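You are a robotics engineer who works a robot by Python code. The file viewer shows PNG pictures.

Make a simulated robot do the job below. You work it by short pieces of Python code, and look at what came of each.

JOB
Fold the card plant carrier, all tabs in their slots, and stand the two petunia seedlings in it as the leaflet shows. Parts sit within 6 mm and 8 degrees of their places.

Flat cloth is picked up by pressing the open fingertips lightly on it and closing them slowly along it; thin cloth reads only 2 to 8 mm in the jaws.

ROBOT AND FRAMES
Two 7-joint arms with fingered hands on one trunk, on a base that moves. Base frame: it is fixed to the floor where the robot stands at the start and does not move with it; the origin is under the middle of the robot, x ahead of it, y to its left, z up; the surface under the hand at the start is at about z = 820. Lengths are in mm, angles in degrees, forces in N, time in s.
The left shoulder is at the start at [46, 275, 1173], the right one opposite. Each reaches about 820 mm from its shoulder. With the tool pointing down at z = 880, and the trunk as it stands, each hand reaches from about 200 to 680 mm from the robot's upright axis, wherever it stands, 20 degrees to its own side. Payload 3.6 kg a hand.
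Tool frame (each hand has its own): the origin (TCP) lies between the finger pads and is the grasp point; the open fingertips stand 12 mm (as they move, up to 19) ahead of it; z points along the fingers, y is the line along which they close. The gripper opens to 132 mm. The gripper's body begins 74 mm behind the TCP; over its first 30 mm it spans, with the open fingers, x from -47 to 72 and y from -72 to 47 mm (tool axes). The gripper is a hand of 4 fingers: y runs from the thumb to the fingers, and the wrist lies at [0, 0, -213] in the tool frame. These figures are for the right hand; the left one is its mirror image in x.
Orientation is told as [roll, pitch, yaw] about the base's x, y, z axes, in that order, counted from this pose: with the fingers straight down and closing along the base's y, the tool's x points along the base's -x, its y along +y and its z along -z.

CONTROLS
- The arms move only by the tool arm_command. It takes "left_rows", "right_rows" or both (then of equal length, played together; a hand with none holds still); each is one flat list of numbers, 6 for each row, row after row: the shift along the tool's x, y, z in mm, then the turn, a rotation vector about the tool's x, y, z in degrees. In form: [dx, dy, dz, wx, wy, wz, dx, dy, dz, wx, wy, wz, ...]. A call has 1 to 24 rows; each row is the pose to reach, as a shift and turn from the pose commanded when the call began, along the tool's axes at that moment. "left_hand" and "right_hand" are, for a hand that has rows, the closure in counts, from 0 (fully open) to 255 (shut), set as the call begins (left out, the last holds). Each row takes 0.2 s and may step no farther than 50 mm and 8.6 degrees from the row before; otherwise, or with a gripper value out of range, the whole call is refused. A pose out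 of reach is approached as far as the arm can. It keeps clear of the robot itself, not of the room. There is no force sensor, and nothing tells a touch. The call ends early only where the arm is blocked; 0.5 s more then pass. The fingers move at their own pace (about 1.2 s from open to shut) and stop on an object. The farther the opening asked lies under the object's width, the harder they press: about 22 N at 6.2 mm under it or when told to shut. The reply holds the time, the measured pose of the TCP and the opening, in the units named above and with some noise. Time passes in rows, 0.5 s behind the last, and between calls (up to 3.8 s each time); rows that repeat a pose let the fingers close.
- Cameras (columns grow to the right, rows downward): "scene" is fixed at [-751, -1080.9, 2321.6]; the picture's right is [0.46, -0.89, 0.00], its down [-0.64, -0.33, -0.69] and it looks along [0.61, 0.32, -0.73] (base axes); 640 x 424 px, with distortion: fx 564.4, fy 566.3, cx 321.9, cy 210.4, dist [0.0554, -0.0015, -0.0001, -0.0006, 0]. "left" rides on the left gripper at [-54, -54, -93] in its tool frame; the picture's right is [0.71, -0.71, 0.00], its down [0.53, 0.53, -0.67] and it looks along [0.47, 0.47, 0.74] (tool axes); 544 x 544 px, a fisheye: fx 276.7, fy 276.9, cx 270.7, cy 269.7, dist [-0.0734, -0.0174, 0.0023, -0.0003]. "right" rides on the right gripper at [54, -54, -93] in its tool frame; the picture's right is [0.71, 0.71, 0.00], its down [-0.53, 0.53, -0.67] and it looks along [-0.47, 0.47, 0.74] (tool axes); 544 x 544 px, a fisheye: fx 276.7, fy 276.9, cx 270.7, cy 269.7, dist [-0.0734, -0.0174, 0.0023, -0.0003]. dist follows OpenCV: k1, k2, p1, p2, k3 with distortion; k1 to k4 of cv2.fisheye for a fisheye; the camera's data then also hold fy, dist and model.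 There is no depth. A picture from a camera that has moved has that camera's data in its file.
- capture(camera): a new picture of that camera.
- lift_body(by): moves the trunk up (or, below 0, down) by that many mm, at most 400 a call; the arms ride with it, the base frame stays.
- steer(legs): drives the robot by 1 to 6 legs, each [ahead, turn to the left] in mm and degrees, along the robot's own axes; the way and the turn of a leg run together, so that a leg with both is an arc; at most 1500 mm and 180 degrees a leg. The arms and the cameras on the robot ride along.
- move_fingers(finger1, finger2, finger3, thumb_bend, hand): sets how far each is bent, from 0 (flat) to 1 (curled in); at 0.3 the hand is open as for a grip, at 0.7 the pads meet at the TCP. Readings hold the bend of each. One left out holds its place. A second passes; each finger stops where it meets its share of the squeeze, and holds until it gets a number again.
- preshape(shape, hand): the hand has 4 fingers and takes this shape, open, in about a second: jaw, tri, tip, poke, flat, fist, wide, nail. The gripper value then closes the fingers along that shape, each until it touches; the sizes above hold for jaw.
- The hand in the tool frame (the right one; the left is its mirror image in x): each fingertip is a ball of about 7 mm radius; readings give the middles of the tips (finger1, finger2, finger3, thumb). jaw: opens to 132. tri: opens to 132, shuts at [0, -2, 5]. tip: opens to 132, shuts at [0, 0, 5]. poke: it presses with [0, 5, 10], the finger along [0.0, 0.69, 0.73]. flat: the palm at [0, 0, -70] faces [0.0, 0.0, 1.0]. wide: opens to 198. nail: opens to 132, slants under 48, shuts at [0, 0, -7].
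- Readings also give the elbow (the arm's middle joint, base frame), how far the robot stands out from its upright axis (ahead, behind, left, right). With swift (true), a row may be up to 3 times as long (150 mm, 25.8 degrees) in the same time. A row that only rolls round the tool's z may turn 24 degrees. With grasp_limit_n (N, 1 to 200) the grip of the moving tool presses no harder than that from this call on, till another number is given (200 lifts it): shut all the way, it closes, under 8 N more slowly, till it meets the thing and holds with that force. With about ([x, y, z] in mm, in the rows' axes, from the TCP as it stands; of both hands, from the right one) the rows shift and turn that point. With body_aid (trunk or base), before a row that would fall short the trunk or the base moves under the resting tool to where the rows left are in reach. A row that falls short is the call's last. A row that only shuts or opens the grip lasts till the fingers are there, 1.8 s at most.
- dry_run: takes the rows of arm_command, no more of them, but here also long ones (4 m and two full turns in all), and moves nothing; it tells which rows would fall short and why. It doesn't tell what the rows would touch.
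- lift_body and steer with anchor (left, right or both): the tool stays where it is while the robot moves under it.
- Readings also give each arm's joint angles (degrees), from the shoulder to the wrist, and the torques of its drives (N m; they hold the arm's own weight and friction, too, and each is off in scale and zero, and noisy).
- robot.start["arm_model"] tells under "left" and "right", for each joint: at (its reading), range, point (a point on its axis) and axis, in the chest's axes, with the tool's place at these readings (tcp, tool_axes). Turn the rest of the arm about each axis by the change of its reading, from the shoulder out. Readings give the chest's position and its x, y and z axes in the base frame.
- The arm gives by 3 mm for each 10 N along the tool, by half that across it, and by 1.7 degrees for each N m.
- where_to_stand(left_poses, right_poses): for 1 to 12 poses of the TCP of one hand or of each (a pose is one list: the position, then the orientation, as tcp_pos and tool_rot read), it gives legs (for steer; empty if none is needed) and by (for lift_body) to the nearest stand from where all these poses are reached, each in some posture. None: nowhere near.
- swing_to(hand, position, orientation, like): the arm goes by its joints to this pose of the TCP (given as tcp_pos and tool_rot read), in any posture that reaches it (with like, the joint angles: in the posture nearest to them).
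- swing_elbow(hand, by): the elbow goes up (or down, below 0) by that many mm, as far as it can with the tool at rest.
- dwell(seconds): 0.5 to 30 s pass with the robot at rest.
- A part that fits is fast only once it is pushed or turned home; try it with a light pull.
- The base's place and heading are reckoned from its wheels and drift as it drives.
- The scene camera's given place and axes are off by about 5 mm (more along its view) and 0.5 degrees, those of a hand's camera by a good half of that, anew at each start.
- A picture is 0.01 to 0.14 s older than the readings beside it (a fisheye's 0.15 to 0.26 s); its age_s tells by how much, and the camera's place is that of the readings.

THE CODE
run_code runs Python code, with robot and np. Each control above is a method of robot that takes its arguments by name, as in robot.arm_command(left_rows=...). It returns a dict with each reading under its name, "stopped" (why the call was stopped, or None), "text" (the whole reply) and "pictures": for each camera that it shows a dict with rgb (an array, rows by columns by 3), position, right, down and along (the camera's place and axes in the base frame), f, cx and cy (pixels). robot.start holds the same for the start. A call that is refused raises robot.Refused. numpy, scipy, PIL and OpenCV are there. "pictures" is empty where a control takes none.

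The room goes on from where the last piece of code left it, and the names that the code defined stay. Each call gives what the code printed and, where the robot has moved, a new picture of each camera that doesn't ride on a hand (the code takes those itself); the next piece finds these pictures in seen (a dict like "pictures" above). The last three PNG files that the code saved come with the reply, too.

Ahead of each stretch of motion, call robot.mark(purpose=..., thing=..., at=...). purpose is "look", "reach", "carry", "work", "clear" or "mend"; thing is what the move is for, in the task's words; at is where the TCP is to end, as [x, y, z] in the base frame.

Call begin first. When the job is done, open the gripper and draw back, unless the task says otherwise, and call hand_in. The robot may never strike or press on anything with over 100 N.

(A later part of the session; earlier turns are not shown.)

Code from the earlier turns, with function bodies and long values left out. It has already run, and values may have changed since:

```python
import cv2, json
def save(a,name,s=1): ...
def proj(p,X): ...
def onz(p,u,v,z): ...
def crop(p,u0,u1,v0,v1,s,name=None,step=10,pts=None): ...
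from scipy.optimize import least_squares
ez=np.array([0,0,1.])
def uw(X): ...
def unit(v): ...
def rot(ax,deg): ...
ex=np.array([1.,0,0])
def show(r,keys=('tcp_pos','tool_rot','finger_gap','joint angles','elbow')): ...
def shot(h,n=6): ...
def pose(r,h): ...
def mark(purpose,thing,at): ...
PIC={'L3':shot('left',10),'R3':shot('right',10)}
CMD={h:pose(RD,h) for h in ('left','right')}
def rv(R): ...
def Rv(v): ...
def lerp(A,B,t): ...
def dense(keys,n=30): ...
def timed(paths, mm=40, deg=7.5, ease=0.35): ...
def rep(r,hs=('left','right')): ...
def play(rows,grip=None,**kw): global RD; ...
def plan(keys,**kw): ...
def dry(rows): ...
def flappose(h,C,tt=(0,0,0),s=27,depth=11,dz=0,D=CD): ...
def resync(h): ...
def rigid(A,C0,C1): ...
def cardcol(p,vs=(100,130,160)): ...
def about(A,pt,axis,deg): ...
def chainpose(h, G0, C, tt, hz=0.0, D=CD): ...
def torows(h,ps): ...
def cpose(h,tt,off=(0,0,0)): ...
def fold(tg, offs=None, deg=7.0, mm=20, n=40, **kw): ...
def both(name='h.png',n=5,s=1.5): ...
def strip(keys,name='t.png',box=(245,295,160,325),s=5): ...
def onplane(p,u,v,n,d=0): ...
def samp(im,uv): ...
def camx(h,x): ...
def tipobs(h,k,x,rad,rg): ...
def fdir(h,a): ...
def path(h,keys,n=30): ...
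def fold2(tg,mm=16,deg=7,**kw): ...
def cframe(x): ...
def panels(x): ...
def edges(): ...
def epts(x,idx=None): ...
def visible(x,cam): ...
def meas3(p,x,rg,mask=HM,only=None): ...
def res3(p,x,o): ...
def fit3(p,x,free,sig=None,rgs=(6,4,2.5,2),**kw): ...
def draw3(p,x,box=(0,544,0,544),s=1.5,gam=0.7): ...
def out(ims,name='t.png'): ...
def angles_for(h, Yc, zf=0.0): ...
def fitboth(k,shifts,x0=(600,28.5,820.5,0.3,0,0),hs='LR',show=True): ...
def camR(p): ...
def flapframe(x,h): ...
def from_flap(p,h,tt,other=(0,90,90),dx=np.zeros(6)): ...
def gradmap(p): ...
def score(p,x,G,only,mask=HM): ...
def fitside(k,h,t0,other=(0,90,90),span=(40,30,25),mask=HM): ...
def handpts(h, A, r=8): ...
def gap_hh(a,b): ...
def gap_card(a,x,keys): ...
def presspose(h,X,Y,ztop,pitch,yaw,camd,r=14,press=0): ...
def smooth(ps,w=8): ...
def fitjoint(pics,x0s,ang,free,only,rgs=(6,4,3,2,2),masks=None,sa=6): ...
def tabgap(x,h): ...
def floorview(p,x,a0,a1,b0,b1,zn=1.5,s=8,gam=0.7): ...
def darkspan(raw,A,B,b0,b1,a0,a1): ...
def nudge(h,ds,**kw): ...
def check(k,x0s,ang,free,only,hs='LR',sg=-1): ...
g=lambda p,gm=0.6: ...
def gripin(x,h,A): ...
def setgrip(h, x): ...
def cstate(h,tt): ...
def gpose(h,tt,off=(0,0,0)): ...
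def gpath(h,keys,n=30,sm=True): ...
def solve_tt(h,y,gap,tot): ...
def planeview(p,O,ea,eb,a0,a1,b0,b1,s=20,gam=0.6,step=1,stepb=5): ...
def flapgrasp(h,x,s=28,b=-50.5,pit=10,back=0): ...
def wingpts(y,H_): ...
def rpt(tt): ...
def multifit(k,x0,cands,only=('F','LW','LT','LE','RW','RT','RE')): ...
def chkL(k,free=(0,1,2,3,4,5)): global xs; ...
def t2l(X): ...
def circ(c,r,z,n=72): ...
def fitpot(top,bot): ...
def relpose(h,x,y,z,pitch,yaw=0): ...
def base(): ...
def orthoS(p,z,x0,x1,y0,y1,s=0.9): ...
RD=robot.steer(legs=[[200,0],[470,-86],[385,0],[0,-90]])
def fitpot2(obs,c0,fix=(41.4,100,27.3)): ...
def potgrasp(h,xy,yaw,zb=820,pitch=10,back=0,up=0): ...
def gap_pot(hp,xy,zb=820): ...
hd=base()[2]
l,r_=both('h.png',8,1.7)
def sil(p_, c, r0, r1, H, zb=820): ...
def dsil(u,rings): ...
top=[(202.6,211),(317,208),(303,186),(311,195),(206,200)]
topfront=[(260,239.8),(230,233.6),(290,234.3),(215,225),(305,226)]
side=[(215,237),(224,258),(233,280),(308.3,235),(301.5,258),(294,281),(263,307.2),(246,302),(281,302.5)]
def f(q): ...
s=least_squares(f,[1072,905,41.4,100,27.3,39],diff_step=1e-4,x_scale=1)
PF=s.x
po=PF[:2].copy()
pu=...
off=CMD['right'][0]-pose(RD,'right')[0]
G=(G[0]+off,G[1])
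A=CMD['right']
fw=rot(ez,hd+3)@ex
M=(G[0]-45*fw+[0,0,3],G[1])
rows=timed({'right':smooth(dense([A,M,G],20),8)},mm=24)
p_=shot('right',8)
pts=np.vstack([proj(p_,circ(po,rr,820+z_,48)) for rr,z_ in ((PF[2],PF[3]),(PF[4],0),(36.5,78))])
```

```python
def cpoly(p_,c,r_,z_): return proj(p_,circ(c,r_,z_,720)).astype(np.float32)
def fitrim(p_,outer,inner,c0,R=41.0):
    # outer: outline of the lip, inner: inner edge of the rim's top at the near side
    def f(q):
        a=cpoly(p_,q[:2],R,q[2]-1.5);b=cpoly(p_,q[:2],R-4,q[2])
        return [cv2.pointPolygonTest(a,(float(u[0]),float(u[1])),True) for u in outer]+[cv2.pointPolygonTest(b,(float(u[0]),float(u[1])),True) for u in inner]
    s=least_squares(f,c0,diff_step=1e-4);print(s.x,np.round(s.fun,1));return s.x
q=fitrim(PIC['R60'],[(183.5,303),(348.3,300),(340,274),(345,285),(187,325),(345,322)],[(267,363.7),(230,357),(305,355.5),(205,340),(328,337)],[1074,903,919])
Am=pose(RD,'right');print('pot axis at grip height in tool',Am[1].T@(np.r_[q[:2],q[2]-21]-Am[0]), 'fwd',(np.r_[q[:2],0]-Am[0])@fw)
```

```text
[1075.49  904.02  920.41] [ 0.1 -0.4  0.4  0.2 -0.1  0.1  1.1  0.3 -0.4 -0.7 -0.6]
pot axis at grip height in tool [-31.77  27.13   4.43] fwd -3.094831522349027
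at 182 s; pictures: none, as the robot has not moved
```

```python
A=CMD['right'];lf=rot(ez,hd+93)@ex
r=play({'right':[(A[0]+2.5*fw+2.2*lf,A[1])]})
RD=robot.move_fingers(finger2=0.5,finger3=0.5,hand='right');rep(RD,['right']);print(RD['right_bend'],RD['right_finger_gap'])
p_=shot('right',6);PIC['R61']=p_
out([crop(g(PIC[k],0.8),120,420,100,440,3,step=20) for k in ('R60','R61')])
```

```text
t 182.8 stopped: None
  right [1077.84  897.24  940.6 ] err [ 1.12 -4.94 -2.69] [0.27 0.35 0.  ] gap 130.7 q [  53.    9.  -97.   59.  -30.  -68. -102.] elb [ 840. 1188. 1156.]
      tips [[73.3, -0.3, 5.3], [-0.6, 72.5, 5.6], [-73.0, -0.3, 5.0], [0.1, -72.0, 5.5]] tq [13.97, -0.18, 3.36, 1.02, -0.4, -0.55, 0.0]
t 184.4 stopped: None
  right [1076.37  898.5   940.  ] err [-0.34 -3.68 -3.29] [0.27 0.35 0.  ] gap 87.7 q [  53.    8.  -97.   59.  -30.  -68. -102.] elb [ 845. 1188. 1154.]
      tips [[73.3, -0.3, 5.3], [0.2, 57.0, 8.3], [-56.3, 0.0, 7.4], [0.1, -72.0, 5.5]] tq [15.48, -0.56, 3.32, 1.23, -0.82, -1.02, 0.0]
[0.29, 0.39, 0.4, 0.32] 87.7
at 184 s; pictures: scene, t.png
```

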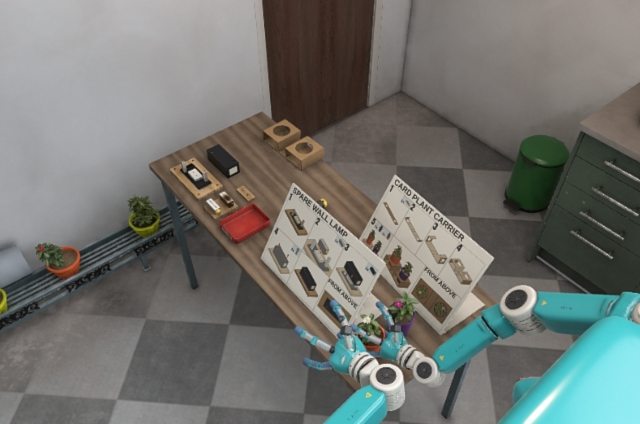

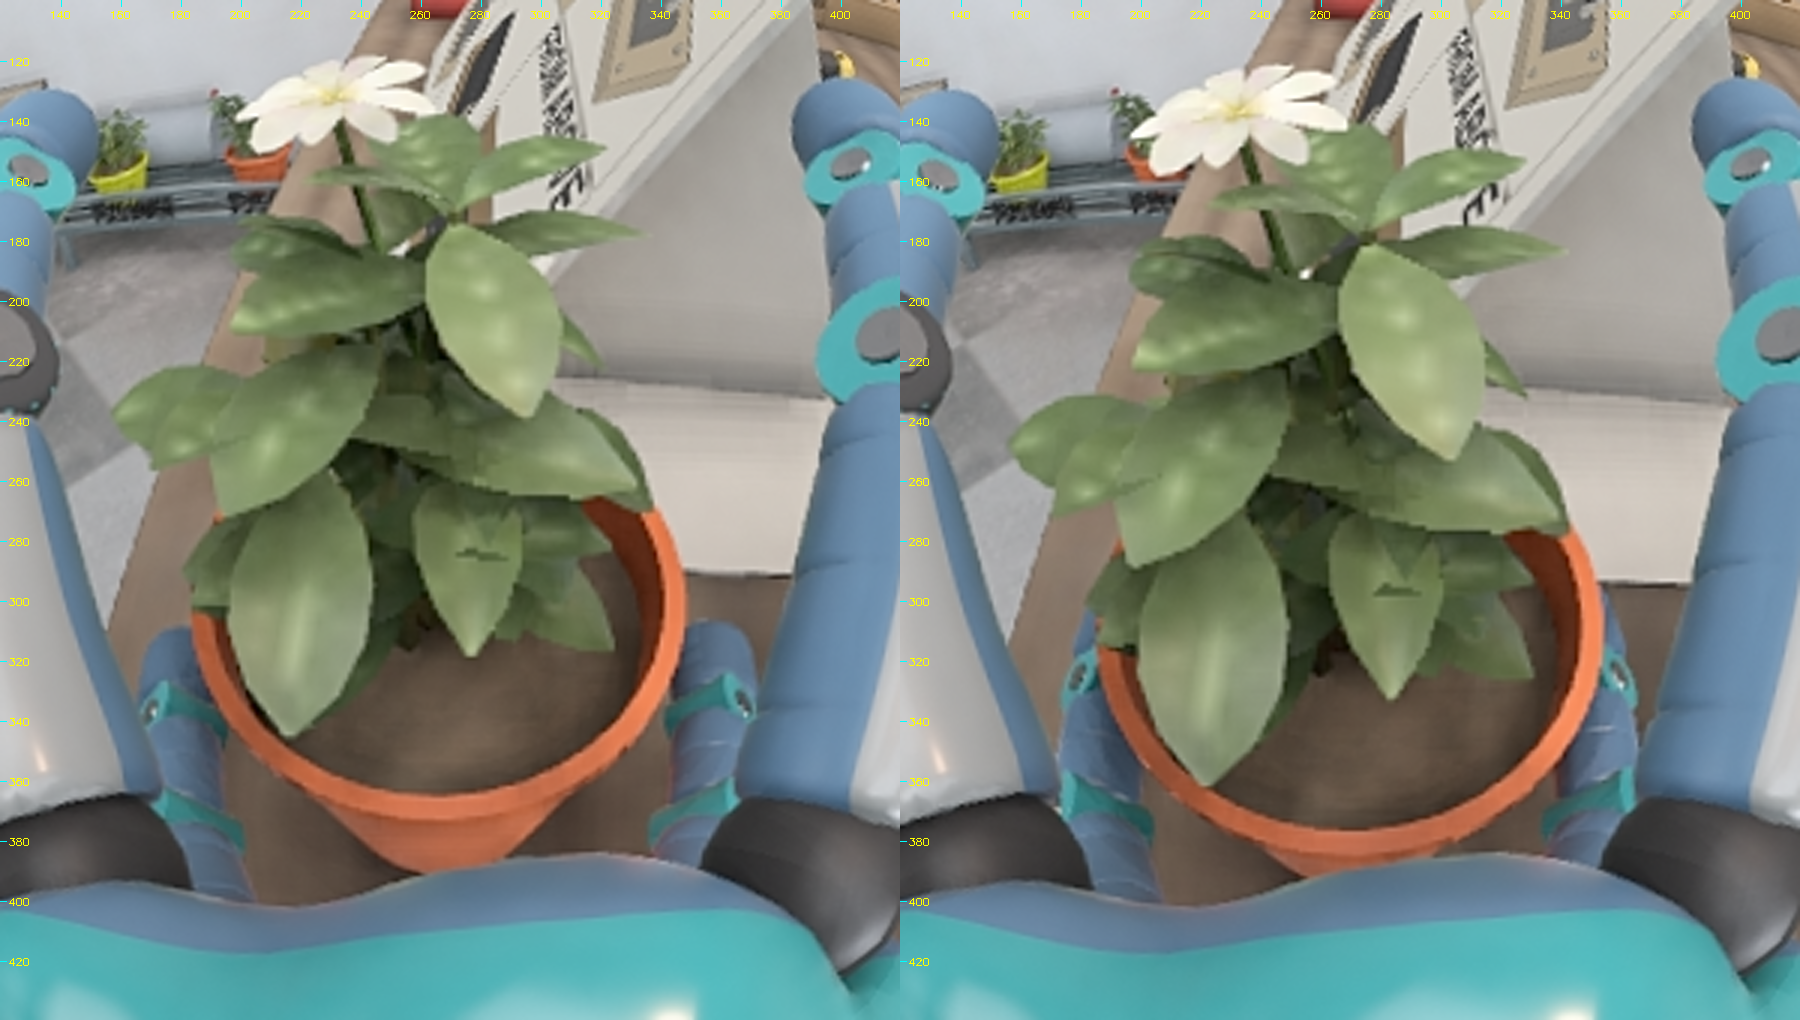

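```python
def potpts(A):
    R_=A[1];z=R_[:,2];u=unit(ez-z*z[2]);c=A[0]+2*z-41*u
    hh=np.array([-60,-40,-20,0,20,45,70,90.]);return c+hh[:,None]*ez,np.array([30,33,35,37,42,48,46,35.])
def cat(a,b): return np.vstack([a[0],b[0]]),np.r_[a[1],b[1]]
offL=CMD['left'][0]-pose(RD,'left')[0];print(offL)
yl=hd-12;GLp=potgrasp('left',pu,yl,back=75,up=12);GLp=(GLp[0]+offL,GLp[1])
A=CMD['right'];B=CMD['left'];CR_=relpose('right',505,-225,1238,10)
kr=[A,(A[0]+[0,3,30],A[1]),(A[0]+[0,28,110],A[1]),(np.array([1035,962,1165.]),lerp(A,CR_,0.5)[1]),(np.array([950,975,1228.]),CR_[1]),CR_,CR_]
kl=[B,B,(np.array([1275,965,1160.]),lerp(B,GLp,0.1)[1]),(np.array([1230,995,1075.]),lerp(B,GLp,0.35)[1]),(np.array([1130,1010,995.]),lerp(B,GLp,0.7)[1]),(GLp[0]+[45,18,6],GLp[1]),GLp]
rows=timed({'right':smooth(dense(kr,20),10),'left':smooth(dense(kl,20),10)},mm=36,deg=7);print(len(rows['left']));dry(rows)
for a,b in zip(rows['left'],rows['right']):
    ha=handpts('left',a,73);hb=cat(handpts('right',b,65),potpts(b))
    print(a[0].round(0),b[0].round(0),'hh',round(gap_hh(ha,hb)),'L-purple',gap_pot(ha,pu),'R-purple',gap_pot(hb,pu))
```

```text
[0.26 4.21 1.7 ]
17
left hand would fall short: row 15, 16, 17 (row 15: the arm would meet the robot's body; short by 4.0 mm and 0.0 degrees; the last pose is in reach with the trunk moved by -150.0 mm; with body_aid the robot looks for a place from which the rows are in reach)
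left fingertips at the last pose, as now bent (base frame): [[96.0, -761.0, 1002.0], [84.0, -775.0, 901.0], [166.0, -837.0, 901.0], [178.0, -822.0, 1003.0]]
right fingertips at the last pose, as now bent (base frame): [[260.0, -834.0, 1285.0], [244.0, -841.0, 1194.0], [172.0, -806.0, 1195.0], [168.0, -790.0, 1284.0]]
[1287.  952. 1193.] [1077.  903.  955.] hh 160 L-purple (np.float64(319.3), np.float64(271.0)) R-purple (np.float64(23.3), np.float64(24.4))
[1285.  954. 1188.] [1077.  908.  981.] hh 146 L-purple (np.float64(315.3), np.float64(267.6)) R-purple (np.float64(27.3), np.float64(23.0))
[1281.  959. 1176.] [1077.  918. 1014.] hh 115 L-purple (np.float64(304.9), np.float64(259.0)) R-purple (np.float64(46.8), np.float64(24.2))
[1274.  965. 1160.] [1073.  928. 1047.] hh 94 L-purple (np.float64(290.1), np.float64(246.7)) R-purple (np.float64(51.3), np.float64(22.7))
[1264.  972. 1139.] [1066.  937. 1079.] hh 96 L-purple (np.float64(271.5), np.float64(231.7)) R-purple (np.float64(62.6), np.float64(34.4))
[1252.  980. 1116.] [1055.  946. 1111.] hh 84 L-purple (np.float64(251.1), np.float64(215.8)) R-purple (np.float64(81.1), np.float64(35.6))
[1236.  988. 1092.] [1041.  955. 1141.] hh 88 L-purple (np.float64(227.7), np.float64(198.0)) R-purple (np.float64(102.6), np.float64(38.7))
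[1214.  995. 1066.] [1022.  962. 1168.] hh 79 L-purple (np.float64(200.7), np.float64(177.9)) R-purple (np.float64(124.1), np.float64(50.9))
[1190. 1001. 1043.] [1001.  967. 1190.] hh 89 L-purple (np.float64(173.4), np.float64(158.1)) R-purple (np.float64(142.7), np.float64(65.5))
[1163. 1005. 1022.] [ 978.  970. 1206.] hh 99 L-purple (np.float64(146.5), np.float64(137.4)) R-purple (np.float64(157.7), np.float64(79.1))
[1133. 1007. 1004.] [ 957.  972. 1219.] hh 103 L-purple (np.float64(120.5), np.float64(114.1)) R-purple (np.float64(170.2), np.float64(91.2))
[1102. 1007.  989.] [ 936.  972. 1228.] hh 108 L-purple (np.float64(96.4), np.float64(86.8)) R-purple (np.float64(179.5), np.float64(100.7))
[1070. 1005.  977.] [ 918.  970. 1233.] hh 109 L-purple (np.float64(75.2), np.float64(62.5)) R-purple (np.float64(185.4), np.float64(107.0))
[1037. 1001.  968.] [ 901.  968. 1236.] hh 107 L-purple (np.float64(59.1), np.float64(43.5)) R-purple (np.float64(189.3), np.float64(111.6))
[1004.  995.  960.] [ 889.  966. 1238.] hh 105 L-purple (np.float64(49.8), np.float64(32.4)) R-purple (np.float64(192.7), np.float64(115.8))
[980. 987. 956.] [ 887.  966. 1238.] hh 100 L-purple (np.float64(46.1), np.float64(29.1)) R-purple (np.float64(193.3), np.float64(116.5))
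[969. 982. 954.] [ 887.  966. 1238.] hh 98 L-purple (np.float64(45.6), np.float64(29.4)) R-purple (np.float64(193.3), np.float64(116.5))
at 184 s; pictures: scene
```

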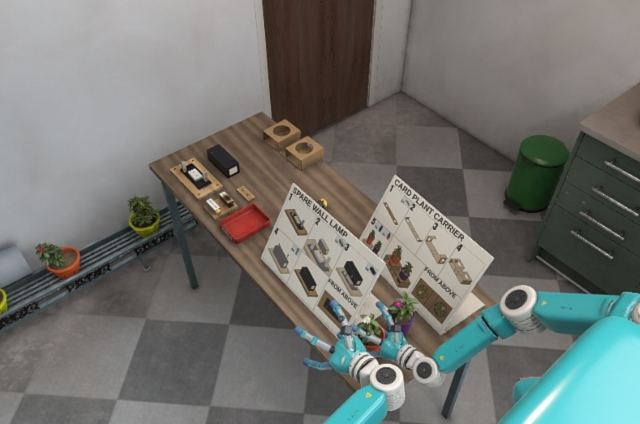

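```python
print('foot edge',onz(PIC['R59'],312,235.5,822),onz(PIC['R59'],364,238.5,822))
for dyaw in (-22,-28):
    yl=hd+dyaw;GLp=potgrasp('left',pu,yl,back=72,up=12);GLp=(GLp[0]+offL,GLp[1])
    kl=[B,B,(np.array([1275,965,1160.]),lerp(B,GLp,0.1)[1]),(np.array([1230,992,1075.]),lerp(B,GLp,0.35)[1]),(np.array([1135,1002,995.]),lerp(B,GLp,0.7)[1]),(GLp[0]+[45,14,6],GLp[1]),GLp]
    rows=timed({'right':smooth(dense(kr,20),10),'left':smooth(dense(kl,20),10)},mm=36,deg=7);print(dyaw,len(rows['left']))
    GLg=potgrasp('left',pu,yl);t=robot.dry_run(left_rows=torows('left',rows['left']+[lerp(GLp,GLg,0.5),GLg]),right_rows=torows('right',rows['right']+[CR_,CR_]))['text'];print(t[:260])
    print('min hh',min(round(gap_hh(handpts('left',a,73),cat(handpts('right',b,65),potpts(b)))) for a,b in zip(rows['left'],rows['right'])),'min purple',min(gap_pot(handpts('left',a,73),pu)[1] for a in rows['left']),'min Y',handpts('left',GLg,73)[0][:,1].min()-8)
    if 'every row' in t: break
```

```text
foot edge [1027.01  837.48  822.  ] [964.82 834.17 822.  ]
-22 17
left hand would fall short: row 18, 19 (row 18: the arm would meet the robot's body; short by 39.0 mm and 0.0 degrees; the last pose is in reach with the trunk moved by -150.0 mm; with body_aid the robot looks for a place from which the rows are in reach)
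left
min hh 79 min purple 26.5 min Y 866.3191958152727
-28 16
left hand would fall short: row 17, 18 (row 17: the arm would meet the robot's body; short by 15.0 mm and 0.0 degrees; the last pose is in reach with the trunk moved by -150.0 mm; with body_aid the robot looks for a place from which the rows are in reach)
left
min hh 81 min purple 26.1 min Y 862.0910013620567
at 184 s; pictures: scene
```

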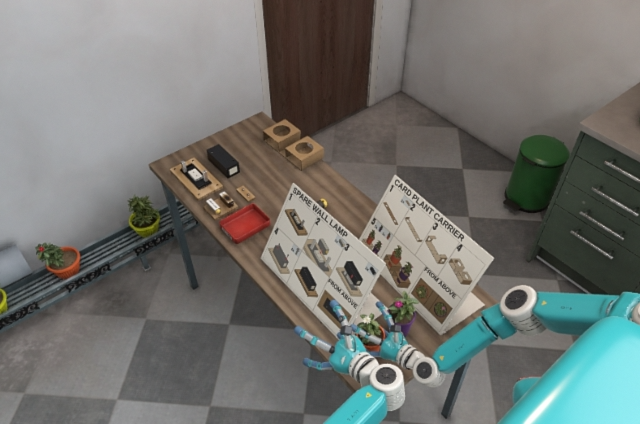

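```python
for dyaw in (-35,-41,-47):
    yl=hd+dyaw;GLp=potgrasp('left',pu,yl,back=72,up=12);GLp=(GLp[0]+offL,GLp[1]);fwl=rot(ez,yl)@ex
    kl=[B,B,(np.array([1275,962,1160.]),lerp(B,GLp,0.15)[1]),(np.array([1235,985,1075.]),lerp(B,GLp,0.45)[1]),(np.array([1145,995,995.]),lerp(B,GLp,0.8)[1]),(GLp[0]+[48,16,6],GLp[1]),GLp]
    rows=timed({'right':smooth(dense(kr,20),10),'left':smooth(dense(kl,20),10)},mm=36,deg=7);print(dyaw,len(rows['left']))
    GLg=potgrasp('left',pu,yl,back=-8);GLg=(GLg[0]+offL,GLg[1]);t=robot.dry_run(left_rows=torows('left',rows['left']+[lerp(GLp,GLg,0.5),GLg]),right_rows=torows('right',rows['right']+[CR_,CR_]))['text'];print(t[:200])
    print('min hh',min(round(gap_hh(handpts('left',a,73),cat(handpts('right',b,65),potpts(b)))) for a,b in zip(rows['left'],rows['right'])),'min purple',min(gap_pot(handpts('left',a,73),pu)[1] for a in rows['left']),'min Y',handpts('left',GLg,73)[0][:,1].min()-8)
    if 'every row' in t: break
```

```text
-35 16
left hand would fall short: row 18 (row 18: the arm would meet the robot's body; short by 39.0 mm and 0.0 degrees; the last pose is in reach with the trunk moved by -150.0 mm; with body_aid the robot 
min hh 85 min purple 25.7 min Y 855.1772642283383
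-41 16
left hand would fall short: row 18 (row 18: the arm would meet the robot's body; short by 31.0 mm and 0.0 degrees; the last pose is in reach with the trunk moved by -150.0 mm; with body_aid the robot 
min hh 85 min purple 25.3 min Y 852.4226556542859
-47 16
left hand would fall short: row 18 (row 18: the arm would meet the robot's body; short by 28.0 mm and 0.0 degrees; the last pose is in reach with the trunk moved by -150.0 mm; with body_aid the robot 
min hh 85 min purple 24.8 min Y 850.2511461209892
at 184 s; pictures: scene
```

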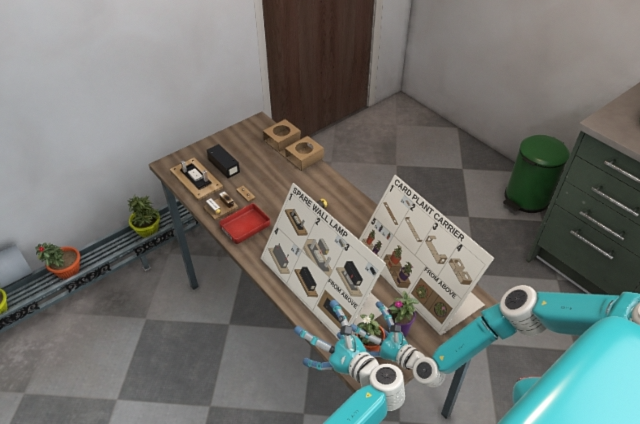

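```python
A=CMD['right'];CR_=relpose('right',535,-185,1247,10)
kr=[A,(A[0]+[0,3,30],A[1]),(A[0]+[0,22,120],A[1]),(np.array([1035,945,1170.]),lerp(A,CR_,0.5)[1]),(np.array([975,945,1235.]),CR_[1]),CR_]
rows=timed({'right':smooth(dense(kr,20),10)},mm=34,deg=7,ease=0.25);print(len(rows['right']));dry(rows)
print(min(gap_pot(cat(handpts('right',b,65),potpts(b)),pu)[1] for b in rows['right']),min(gap_hh(handpts('left',CMD['left'],73),cat(handpts('right',b,65),potpts(b))) for b in rows['right']))
mark('carry','orange petunia seedling',[598,-32,943])
r=play(rows);print(RD['right_bend'])
PIC['R62']=shot('right',6)
out([crop(g(PIC[k],0.8),120,420,100,440,3,step=20) for k in ('R61','R62')])
save(shot('left',3)['rgb'],'h.png',1.5)
```

```text
14
every row is in reach
right fingertips at the last pose, as now bent (base frame): [[237.0, -789.0, 1294.0], [221.0, -797.0, 1203.0], [149.0, -762.0, 1204.0], [144.0, -745.0, 1293.0]]
22.7 108.60057487774363
t 187.7 stopped: None
  right [ 926.96  931.53 1245.  ] err [-1.39 -6.12 -2.  ] [0.36 0.04 0.2 ] gap 87.8 q [  71.   57.  -79.  129.   -2.  -86. -126.] elb [ 638. 1169. 1338.]
      tips [[73.3, -0.3, 5.3], [0.2, 57.0, 8.3], [-56.3, 0.0, 7.4], [0.1, -72.0, 5.5]] tq [14.37, 2.4, 5.33, 0.83, -1.08, -0.46, 0.02]
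[0.29, 0.39, 0.4, 0.32]
at 188 s; pictures: scene, t.png, h.png
```

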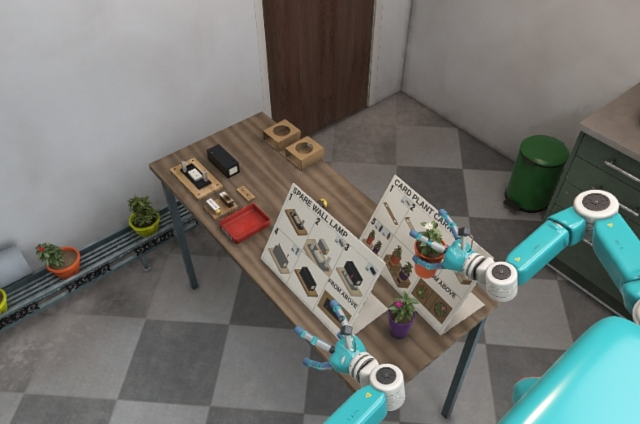

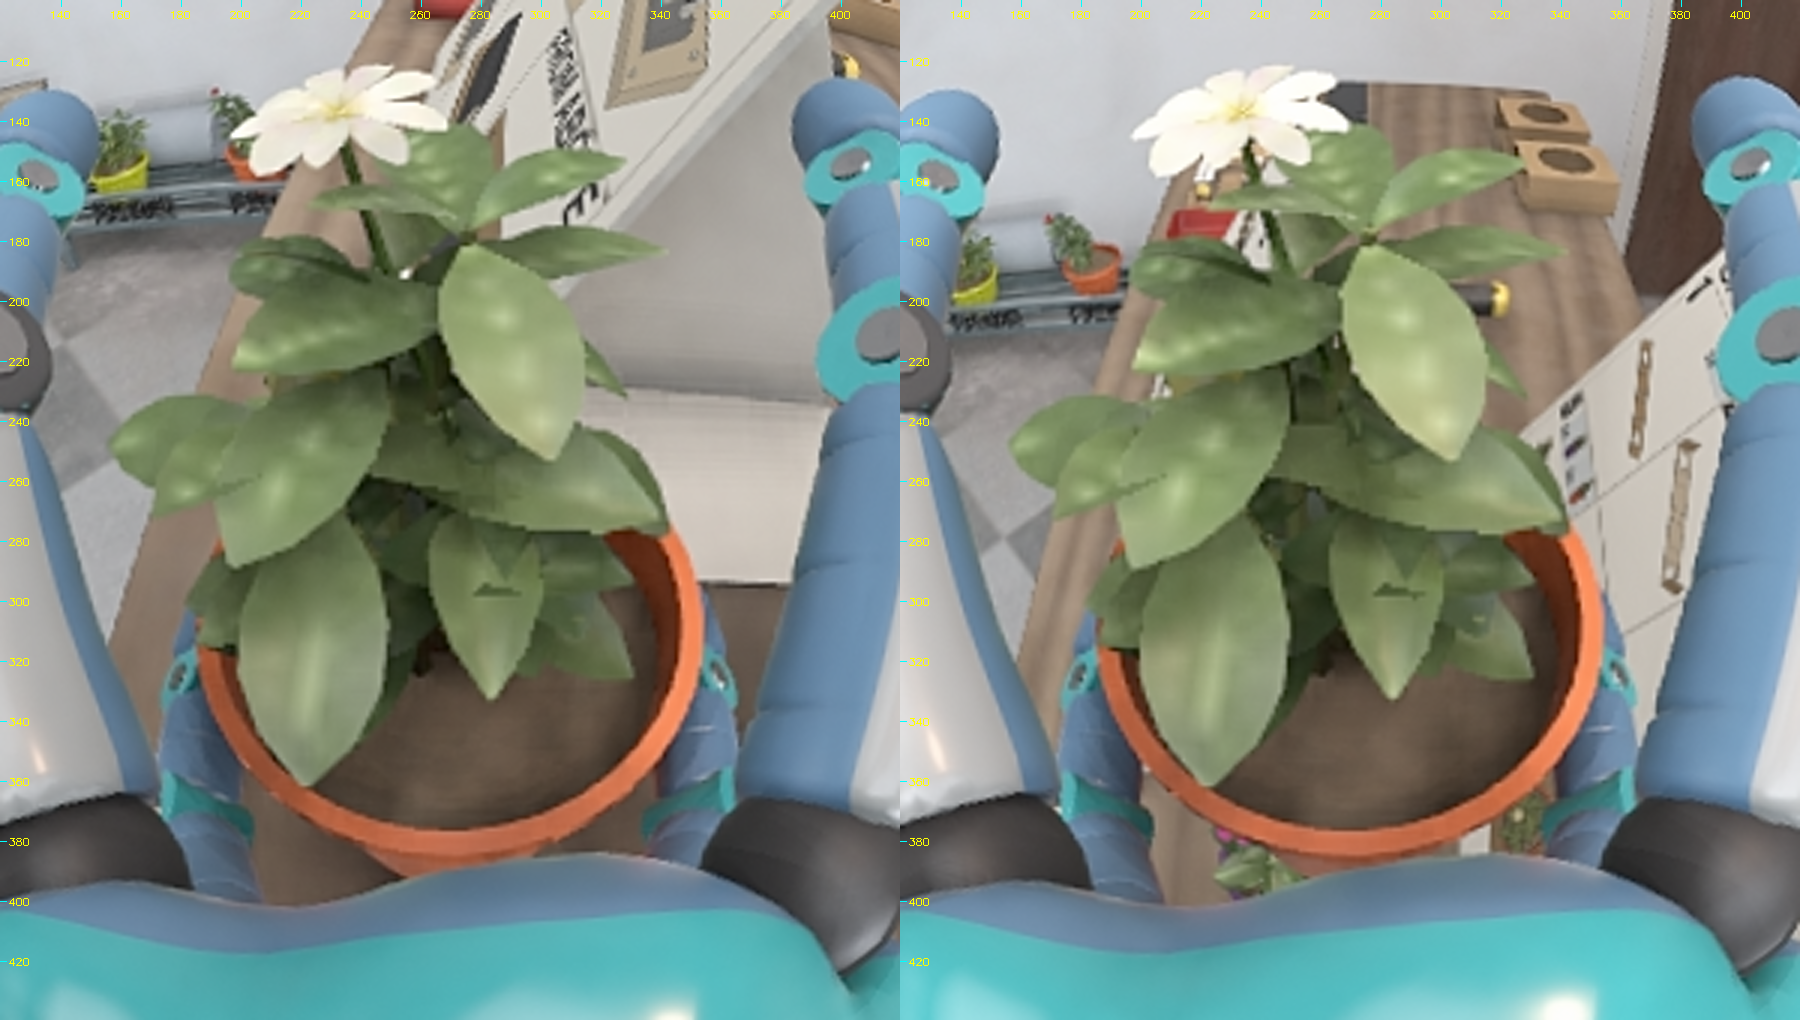

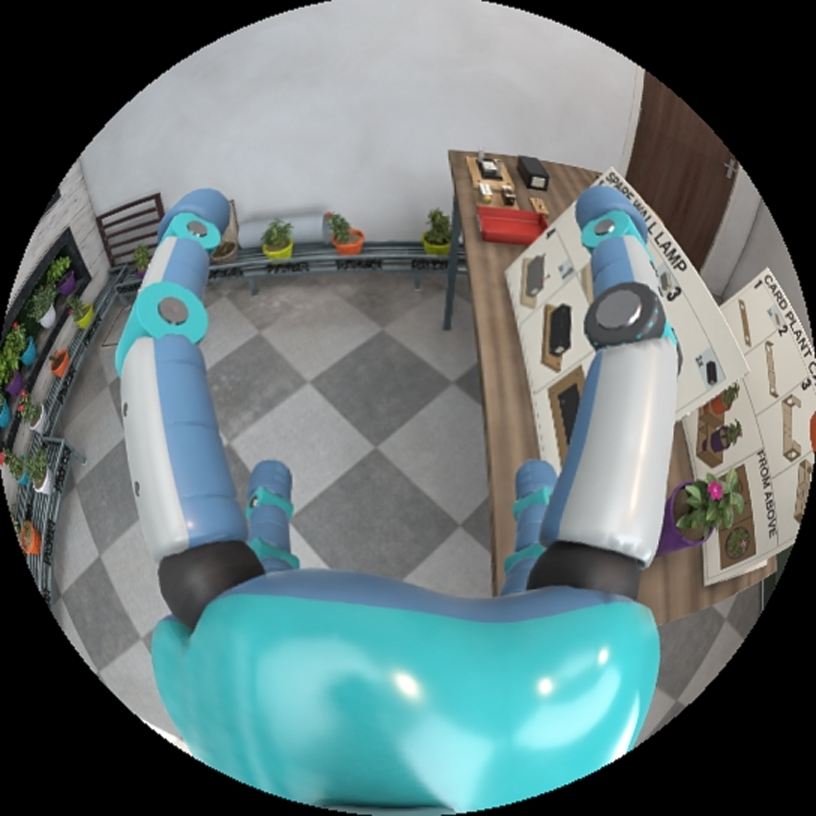

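```python
mark('reach','purple petunia seedling',[957,909,941])
RD=robot.steer(legs=[[0,-20]]);show(RD);print(base())
for h in ('left','right'): resync(h)
```

```text
t 189.8 stopped None base [-233.5, -1171.0, 44.7] out [563.0, 259.0, 514.0, 539.0]
  left [31.2, -677.4, 1191.4] [-69.4, -43.1, 120.2] 131.7 [59.5, 48.8, -72.2, 124.6, -5.4, -85.6, -133.7] [-348.7, -655.5, 1268.1]
  right [285.5, -930.0, 1246.6] [-75.5, 44.1, 145.1] 87.8 [71.2, 57.1, -79.4, 129.3, -1.7, -85.6, -126.2] [306.2, -1309.6, 1339.2]
[1113.97 1473.54 -107.4 ]
at 190 s; pictures: scene
```

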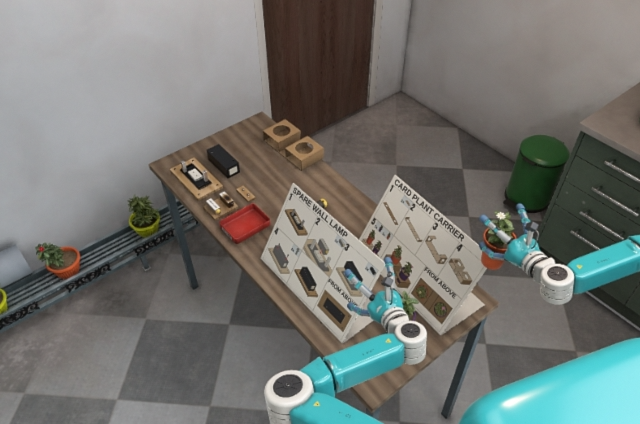

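```python
c_=robot.capture(camera='left');print([k for k in c_.keys()][:12])
p_=shot('left',8);PIC['L63']=p_
pts=np.vstack([proj(p_,circ(pu,rr,820+z_,36)) for rr,z_ in ((PF[2],PF[3]),(PF[4],0))])
crop(g(p_,0.8),200,440,200,420,5,'t.png',pts=pts,step=20);print(p_['position'],p_['along'])
```

```text
['stopped', 'text', 'taken', 'pictures']
[1131.8   980.81 1288.5 ] [-0.16 -0.52 -0.84]
at 190 s; pictures: t.png
```

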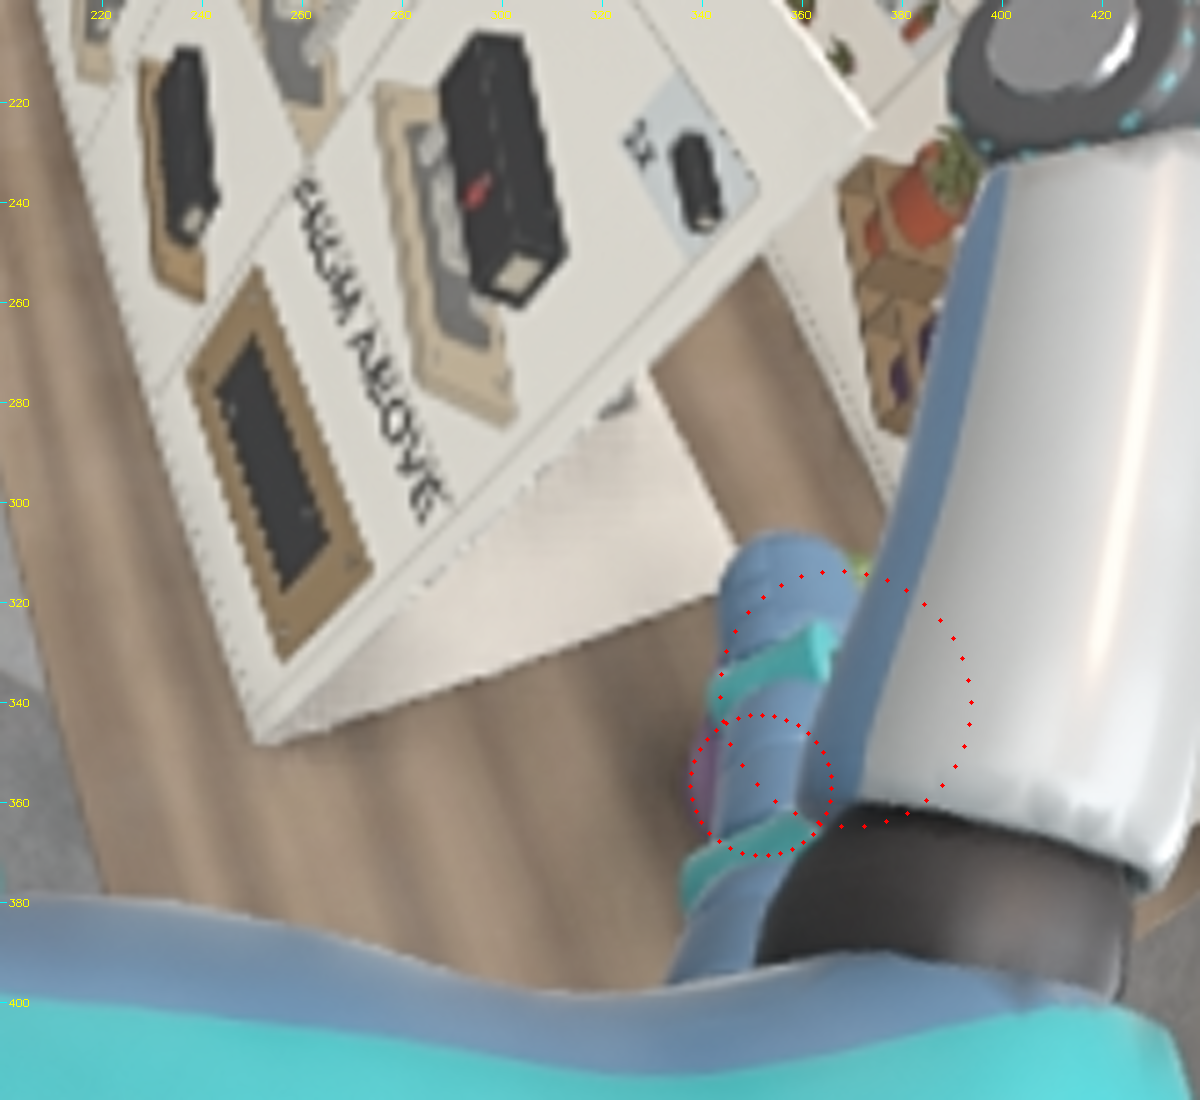

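```python
yl=base()[2];GLp=potgrasp('left',pu,yl,back=78,up=12);GLg=potgrasp('left',pu,yl);B=CMD['left']
M=(np.array([1045,985,1085.]),lerp(B,GLp,0.5)[1])
rows=timed({'left':smooth(dense([B,M,GLp],30),14)},mm=42,deg=7);print(len(rows['left']))
t=robot.dry_run(left_rows=torows('left',rows['left']+[lerp(GLp,GLg,0.5),GLg]))['text'];print(t[:200])
gp=[gap_pot(handpts('left',a,73),pu) for a in rows['left']];my=[round(handpts('left',a,73)[0][:,1].min()-8) for a in rows['left']];print(gp,my)
if 'every row' in t and min(q[1] for q in gp)>15:
    r=play(rows)
    p_=shot('left',8);PIC['L64']=p_
    pts=np.vstack([proj(p_,circ(pu,rr,820+z_,48)) for rr,z_ in ((PF[2],PF[3]),(PF[4],0))])
    crop(g(p_,0.8),160,400,90,340,5,'t.png',pts=pts,step=10)
```

```text
9
every row is in reach
left fingertips at the last pose, as now bent (base frame): [[147.0, -696.0, 989.0], [134.0, -708.0, 888.0], [207.0, -781.0, 888.0], [220.0, -768.0, 989.0]]
[(np.float64(212.0), np.float64(137.3)), (np.float64(188.7), np.float64(114.4)), (np.float64(159.4), np.float64(87.4)), (np.float64(129.8), np.float64(63.8)), (np.float64(99.2), np.float64(48.0)), (np.float64(69.3), np.float64(44.5)), (np.float64(46.2), np.float64(41.7)), (np.float64(42.5), np.float64(29.8)), (np.float64(45.4), np.float64(28.6))] [880, 896, 916, 932, 942, 945, 944, 943, 942]
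t 192.0 stopped: None
  left [978.5  978.85 952.  ] err [ 0.07  0.23 -0.69] [-0.06 -0.27  0.02] gap 131.7 q [  46.    9.  -91.   72.  -36.  -80. -112.] elb [1297. 1155. 1127.]
      tips [[-71.7, 0.0, 4.8], [-0.6, 73.0, 4.0], [72.7, 0.0, 5.3], [-0.6, -72.8, 6.1]] tq [9.51, 0.16, 3.71, 3.09, -0.44, -0.24, -0.03]
at 192 s; pictures: scene, t.png
```

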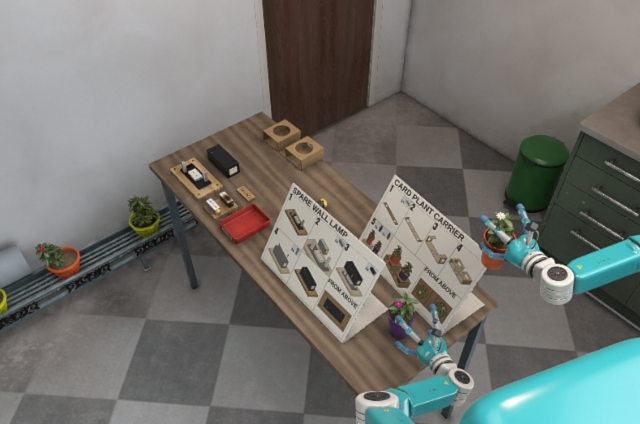

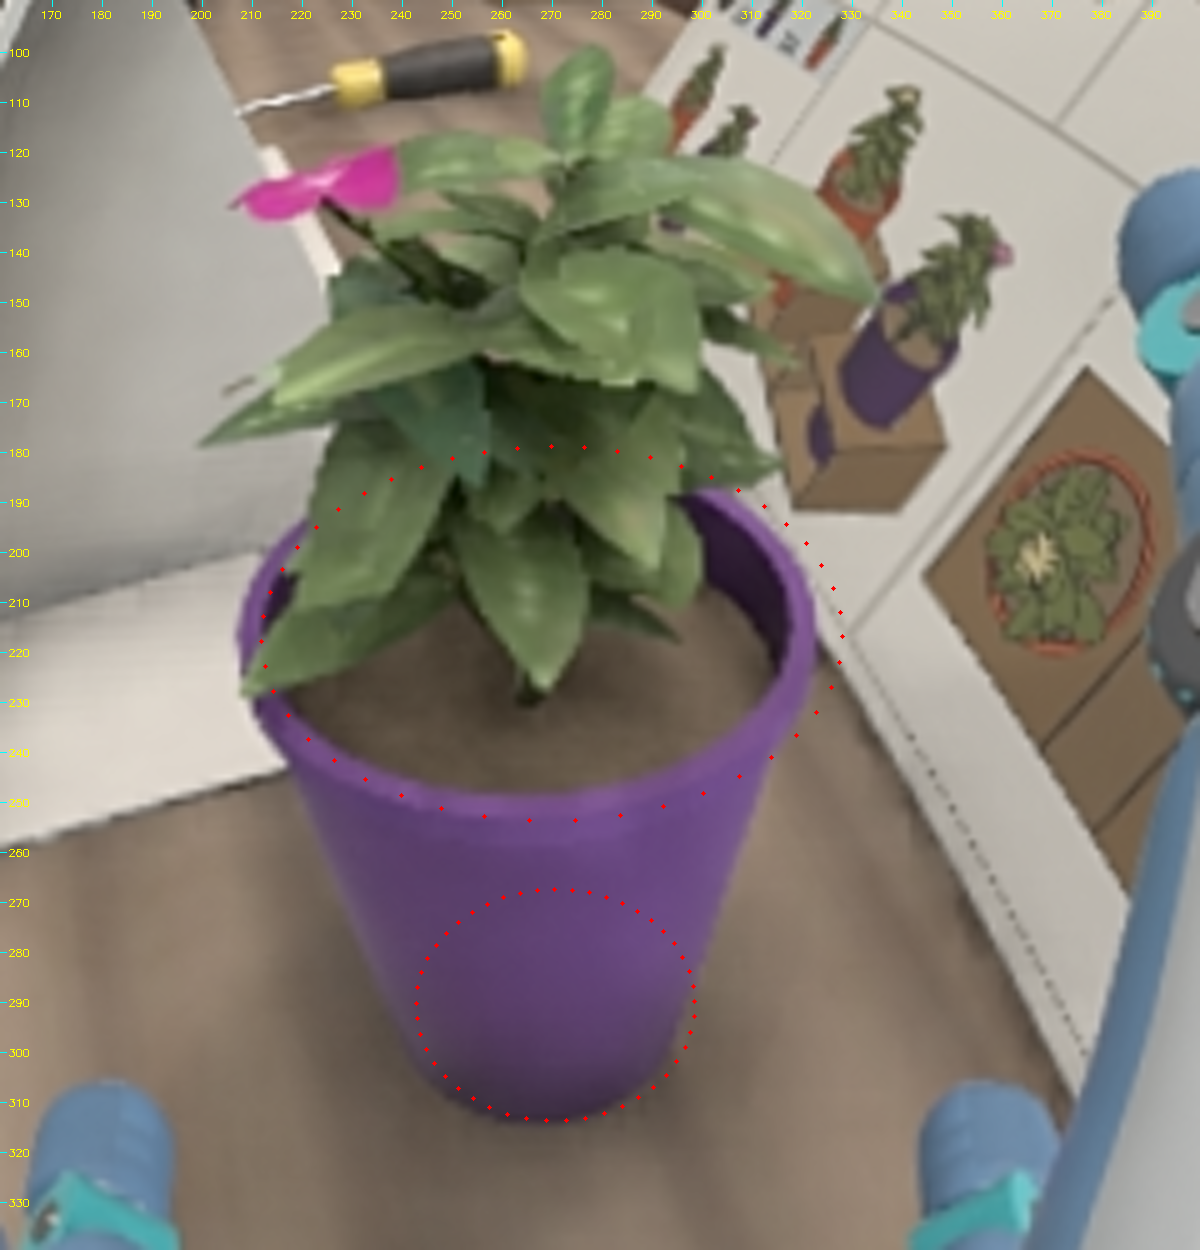

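```python
q=fitrim(PIC['L64'],[(207,216),(323,216),(304,187.5),(316,197),(212,202),(320,230)],[(266,248.5),(240,245),(292,244.5),(225,238),(307,235)],[959,909,919])
print('base front',onz(PIC['L64'],269,314,820)[:2]+27.1*(rot(ez,yl)@ex)[:2])
fwl=rot(ez,yl)@ex;lfl=rot(ez,yl+90)@ex
pu2=0.5*(q[:2]+onz(PIC['L64'],268,314,820)[:2]+27.1*fwl[:2])
off=CMD['left'][0]-pose(RD,'left')[0]
G=potgrasp('left',pu2-0.8*lfl[:2]+1.5*fwl[:2],yl);G=(G[0]+off,G[1]);A=CMD['left'];M=(G[0]-45*fwl+[0,0,3],G[1])
rows=timed({'left':smooth(dense([A,M,G],20),8)},mm=24);print(pu2,G[0])
r=play(rows)
p_=shot('left',8);PIC['L65']=p_
pts=np.vstack([proj(p_,circ(pu2,rr,820+z_,48)) for rr,z_ in ((PF[2],PF[3]),(36.5,78))])
crop(g(p_,0.7),130,410,110,410,4,'t.png',pts=pts,step=10);
```

```text
[960.6  910.33 921.11] [ 0.4  0.9 -0.7 -0.5 -0.2  0.2  0.   0.1 -0.9 -0.1  0.1]
base front [958.27 909.32]
[959.87 909.69] [956.95 903.02 941.39]
t 193.5 stopped: None
  left [956.69 903.37 938.3 ] err [-0.26  0.35 -3.09] [ 0.07 -0.33 -0.14] gap 131.7 q [  50.    2.  -88.   48.  -35.  -64. -105.] elb [1250. 1158. 1142.]
      tips [[-71.7, 0.0, 4.8], [-0.6, 73.0, 4.0], [72.7, 0.0, 5.3], [-0.6, -72.8, 6.1]] tq [11.66, 0.54, 3.08, 2.44, -0.41, -0.42, -0.06]
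at 194 s; pictures: scene, t.png
```

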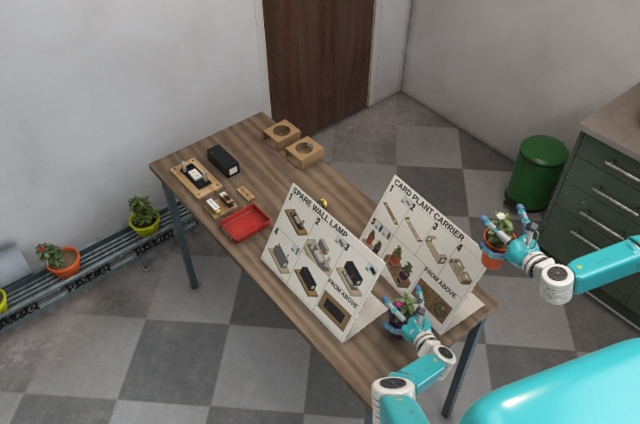

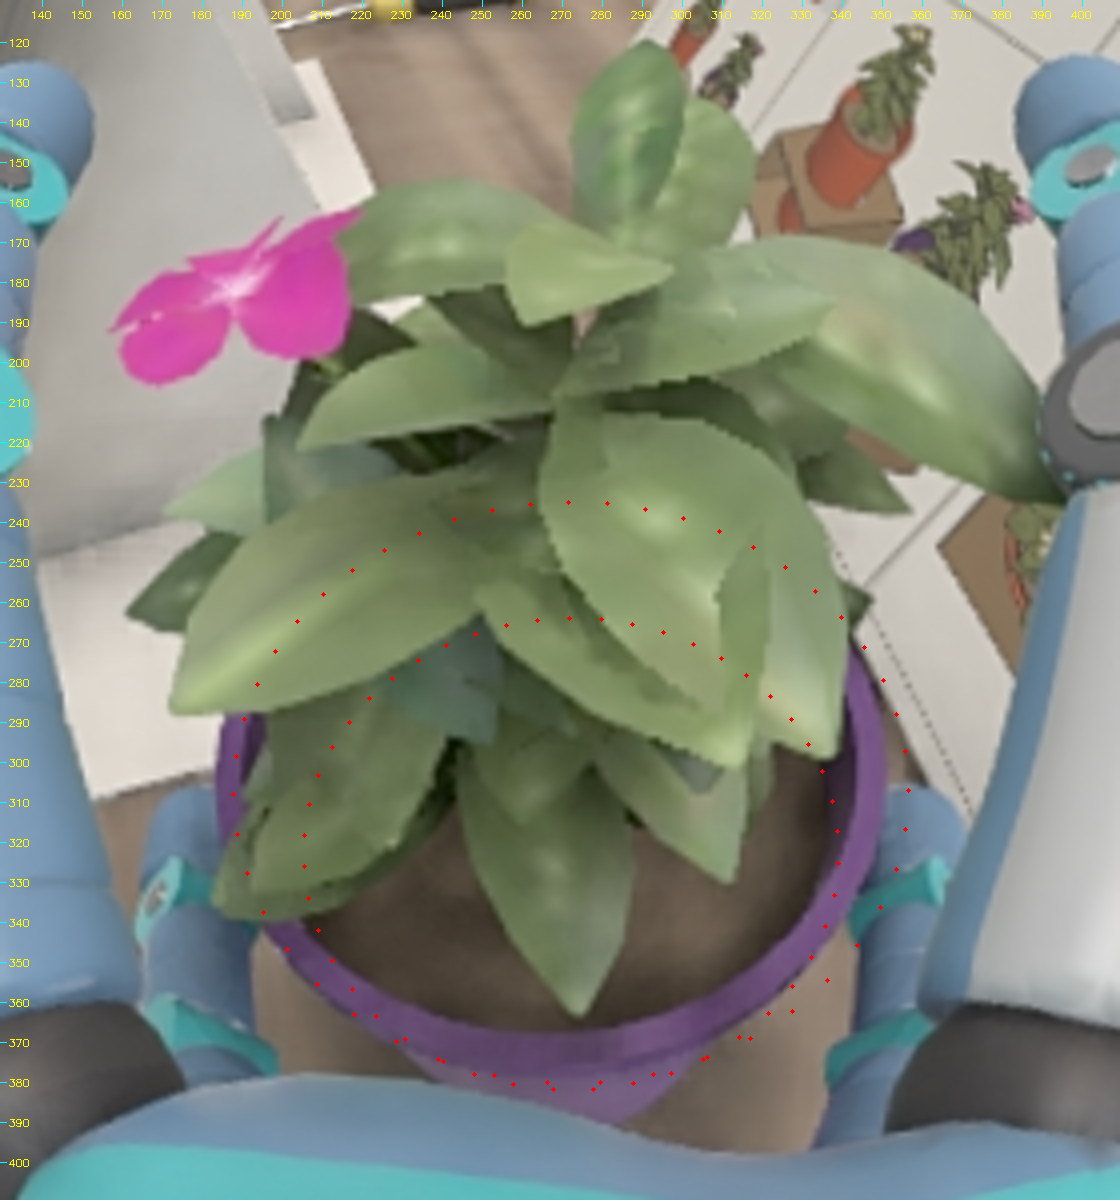

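```python
RD=robot.move_fingers(finger2=0.5,finger3=0.5,hand='left');rep(RD,['left']);print(RD['left_bend'])
PIC['L66']=shot('left',6)
out([crop(g(PIC[k],0.7),120,420,100,440,3,step=20) for k in ('L65','L66')])
B=CMD['left'];CL_=relpose('left',535,185,1247,10)
kl=[B,(B[0]+[0,3,30],B[1]),(B[0]+[8,25,120],B[1]),(np.array([1005,945,1170.]),lerp(B,CL_,0.5)[1]),(np.array([1075,930,1238.]),CL_[1]),CL_]
rows=timed({'left':smooth(dense(kl,20),10)},mm=34,deg=7,ease=0.25);print(len(rows['left']));dry(rows)
for a in rows['left']:
    hp=cat(handpts('left',a,65),potpts(a));m=(hp[0][:,2]-hp[1])<1100
    print(a[0].round(0),'min Y below the leaflet top',round((hp[0][m,1]-hp[1][m]).min()) if m.any() else None,'hh',round(gap_hh(hp,cat(handpts('right',CMD['right'],65),potpts(CMD['right'])))))
```

```text
t 195.4 stopped: None
  left [957.05 903.11 939.6 ] err [ 0.1   0.09 -1.79] [ 0.07 -0.33 -0.14] gap 87.5 q [  50.    2.  -88.   49.  -34.  -64. -105.] elb [1254. 1156. 1140.]
      tips [[-71.7, 0.0, 4.8], [0.0, 55.5, 8.8], [58.4, 0.3, 8.1], [-0.6, -72.8, 6.1]] tq [13.0, 0.79, 3.64, 2.42, -0.82, -0.68, -0.08]
[0.3, 0.4, 0.39, 0.3]
14
every row is in reach
left fingertips at the last pose, as now bent (base frame): [[-10.0, -618.0, 1296.0], [-9.0, -635.0, 1206.0], [46.0, -692.0, 1204.0], [63.0, -690.0, 1296.0]]
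[957. 904. 950.] min Y below the leaflet top 861 hh 185
[957. 907. 971.] min Y below the leaflet top 864 hh 177
[ 960.  914. 1004.] min Y below the leaflet top 871 hh 160
[ 963.  922. 1036.] min Y below the leaflet top 878 hh 146
[ 970.  928. 1068.] min Y below the leaflet top 885 hh 140
[ 979.  934. 1099.] min Y below the leaflet top 891 hh 130
[ 991.  938. 1130.] min Y below the leaflet top 895 hh 130
[1006.  941. 1160.] min Y below the leaflet top 904 hh 142
[1025.  940. 1187.] min Y below the leaflet top 910 hh 163
[1048.  936. 1211.] min Y below the leaflet top 908 hh 186
[1074.  929. 1231.] min Y below the leaflet top 904 hh 210
[1103.  919. 1243.] min Y below the leaflet top None hh 241
[1123.  911. 1246.] min Y below the leaflet top None hh 262
[1131.  908. 1247.] min Y below the leaflet top None hh 270
at 195 s; pictures: scene, t.png
```

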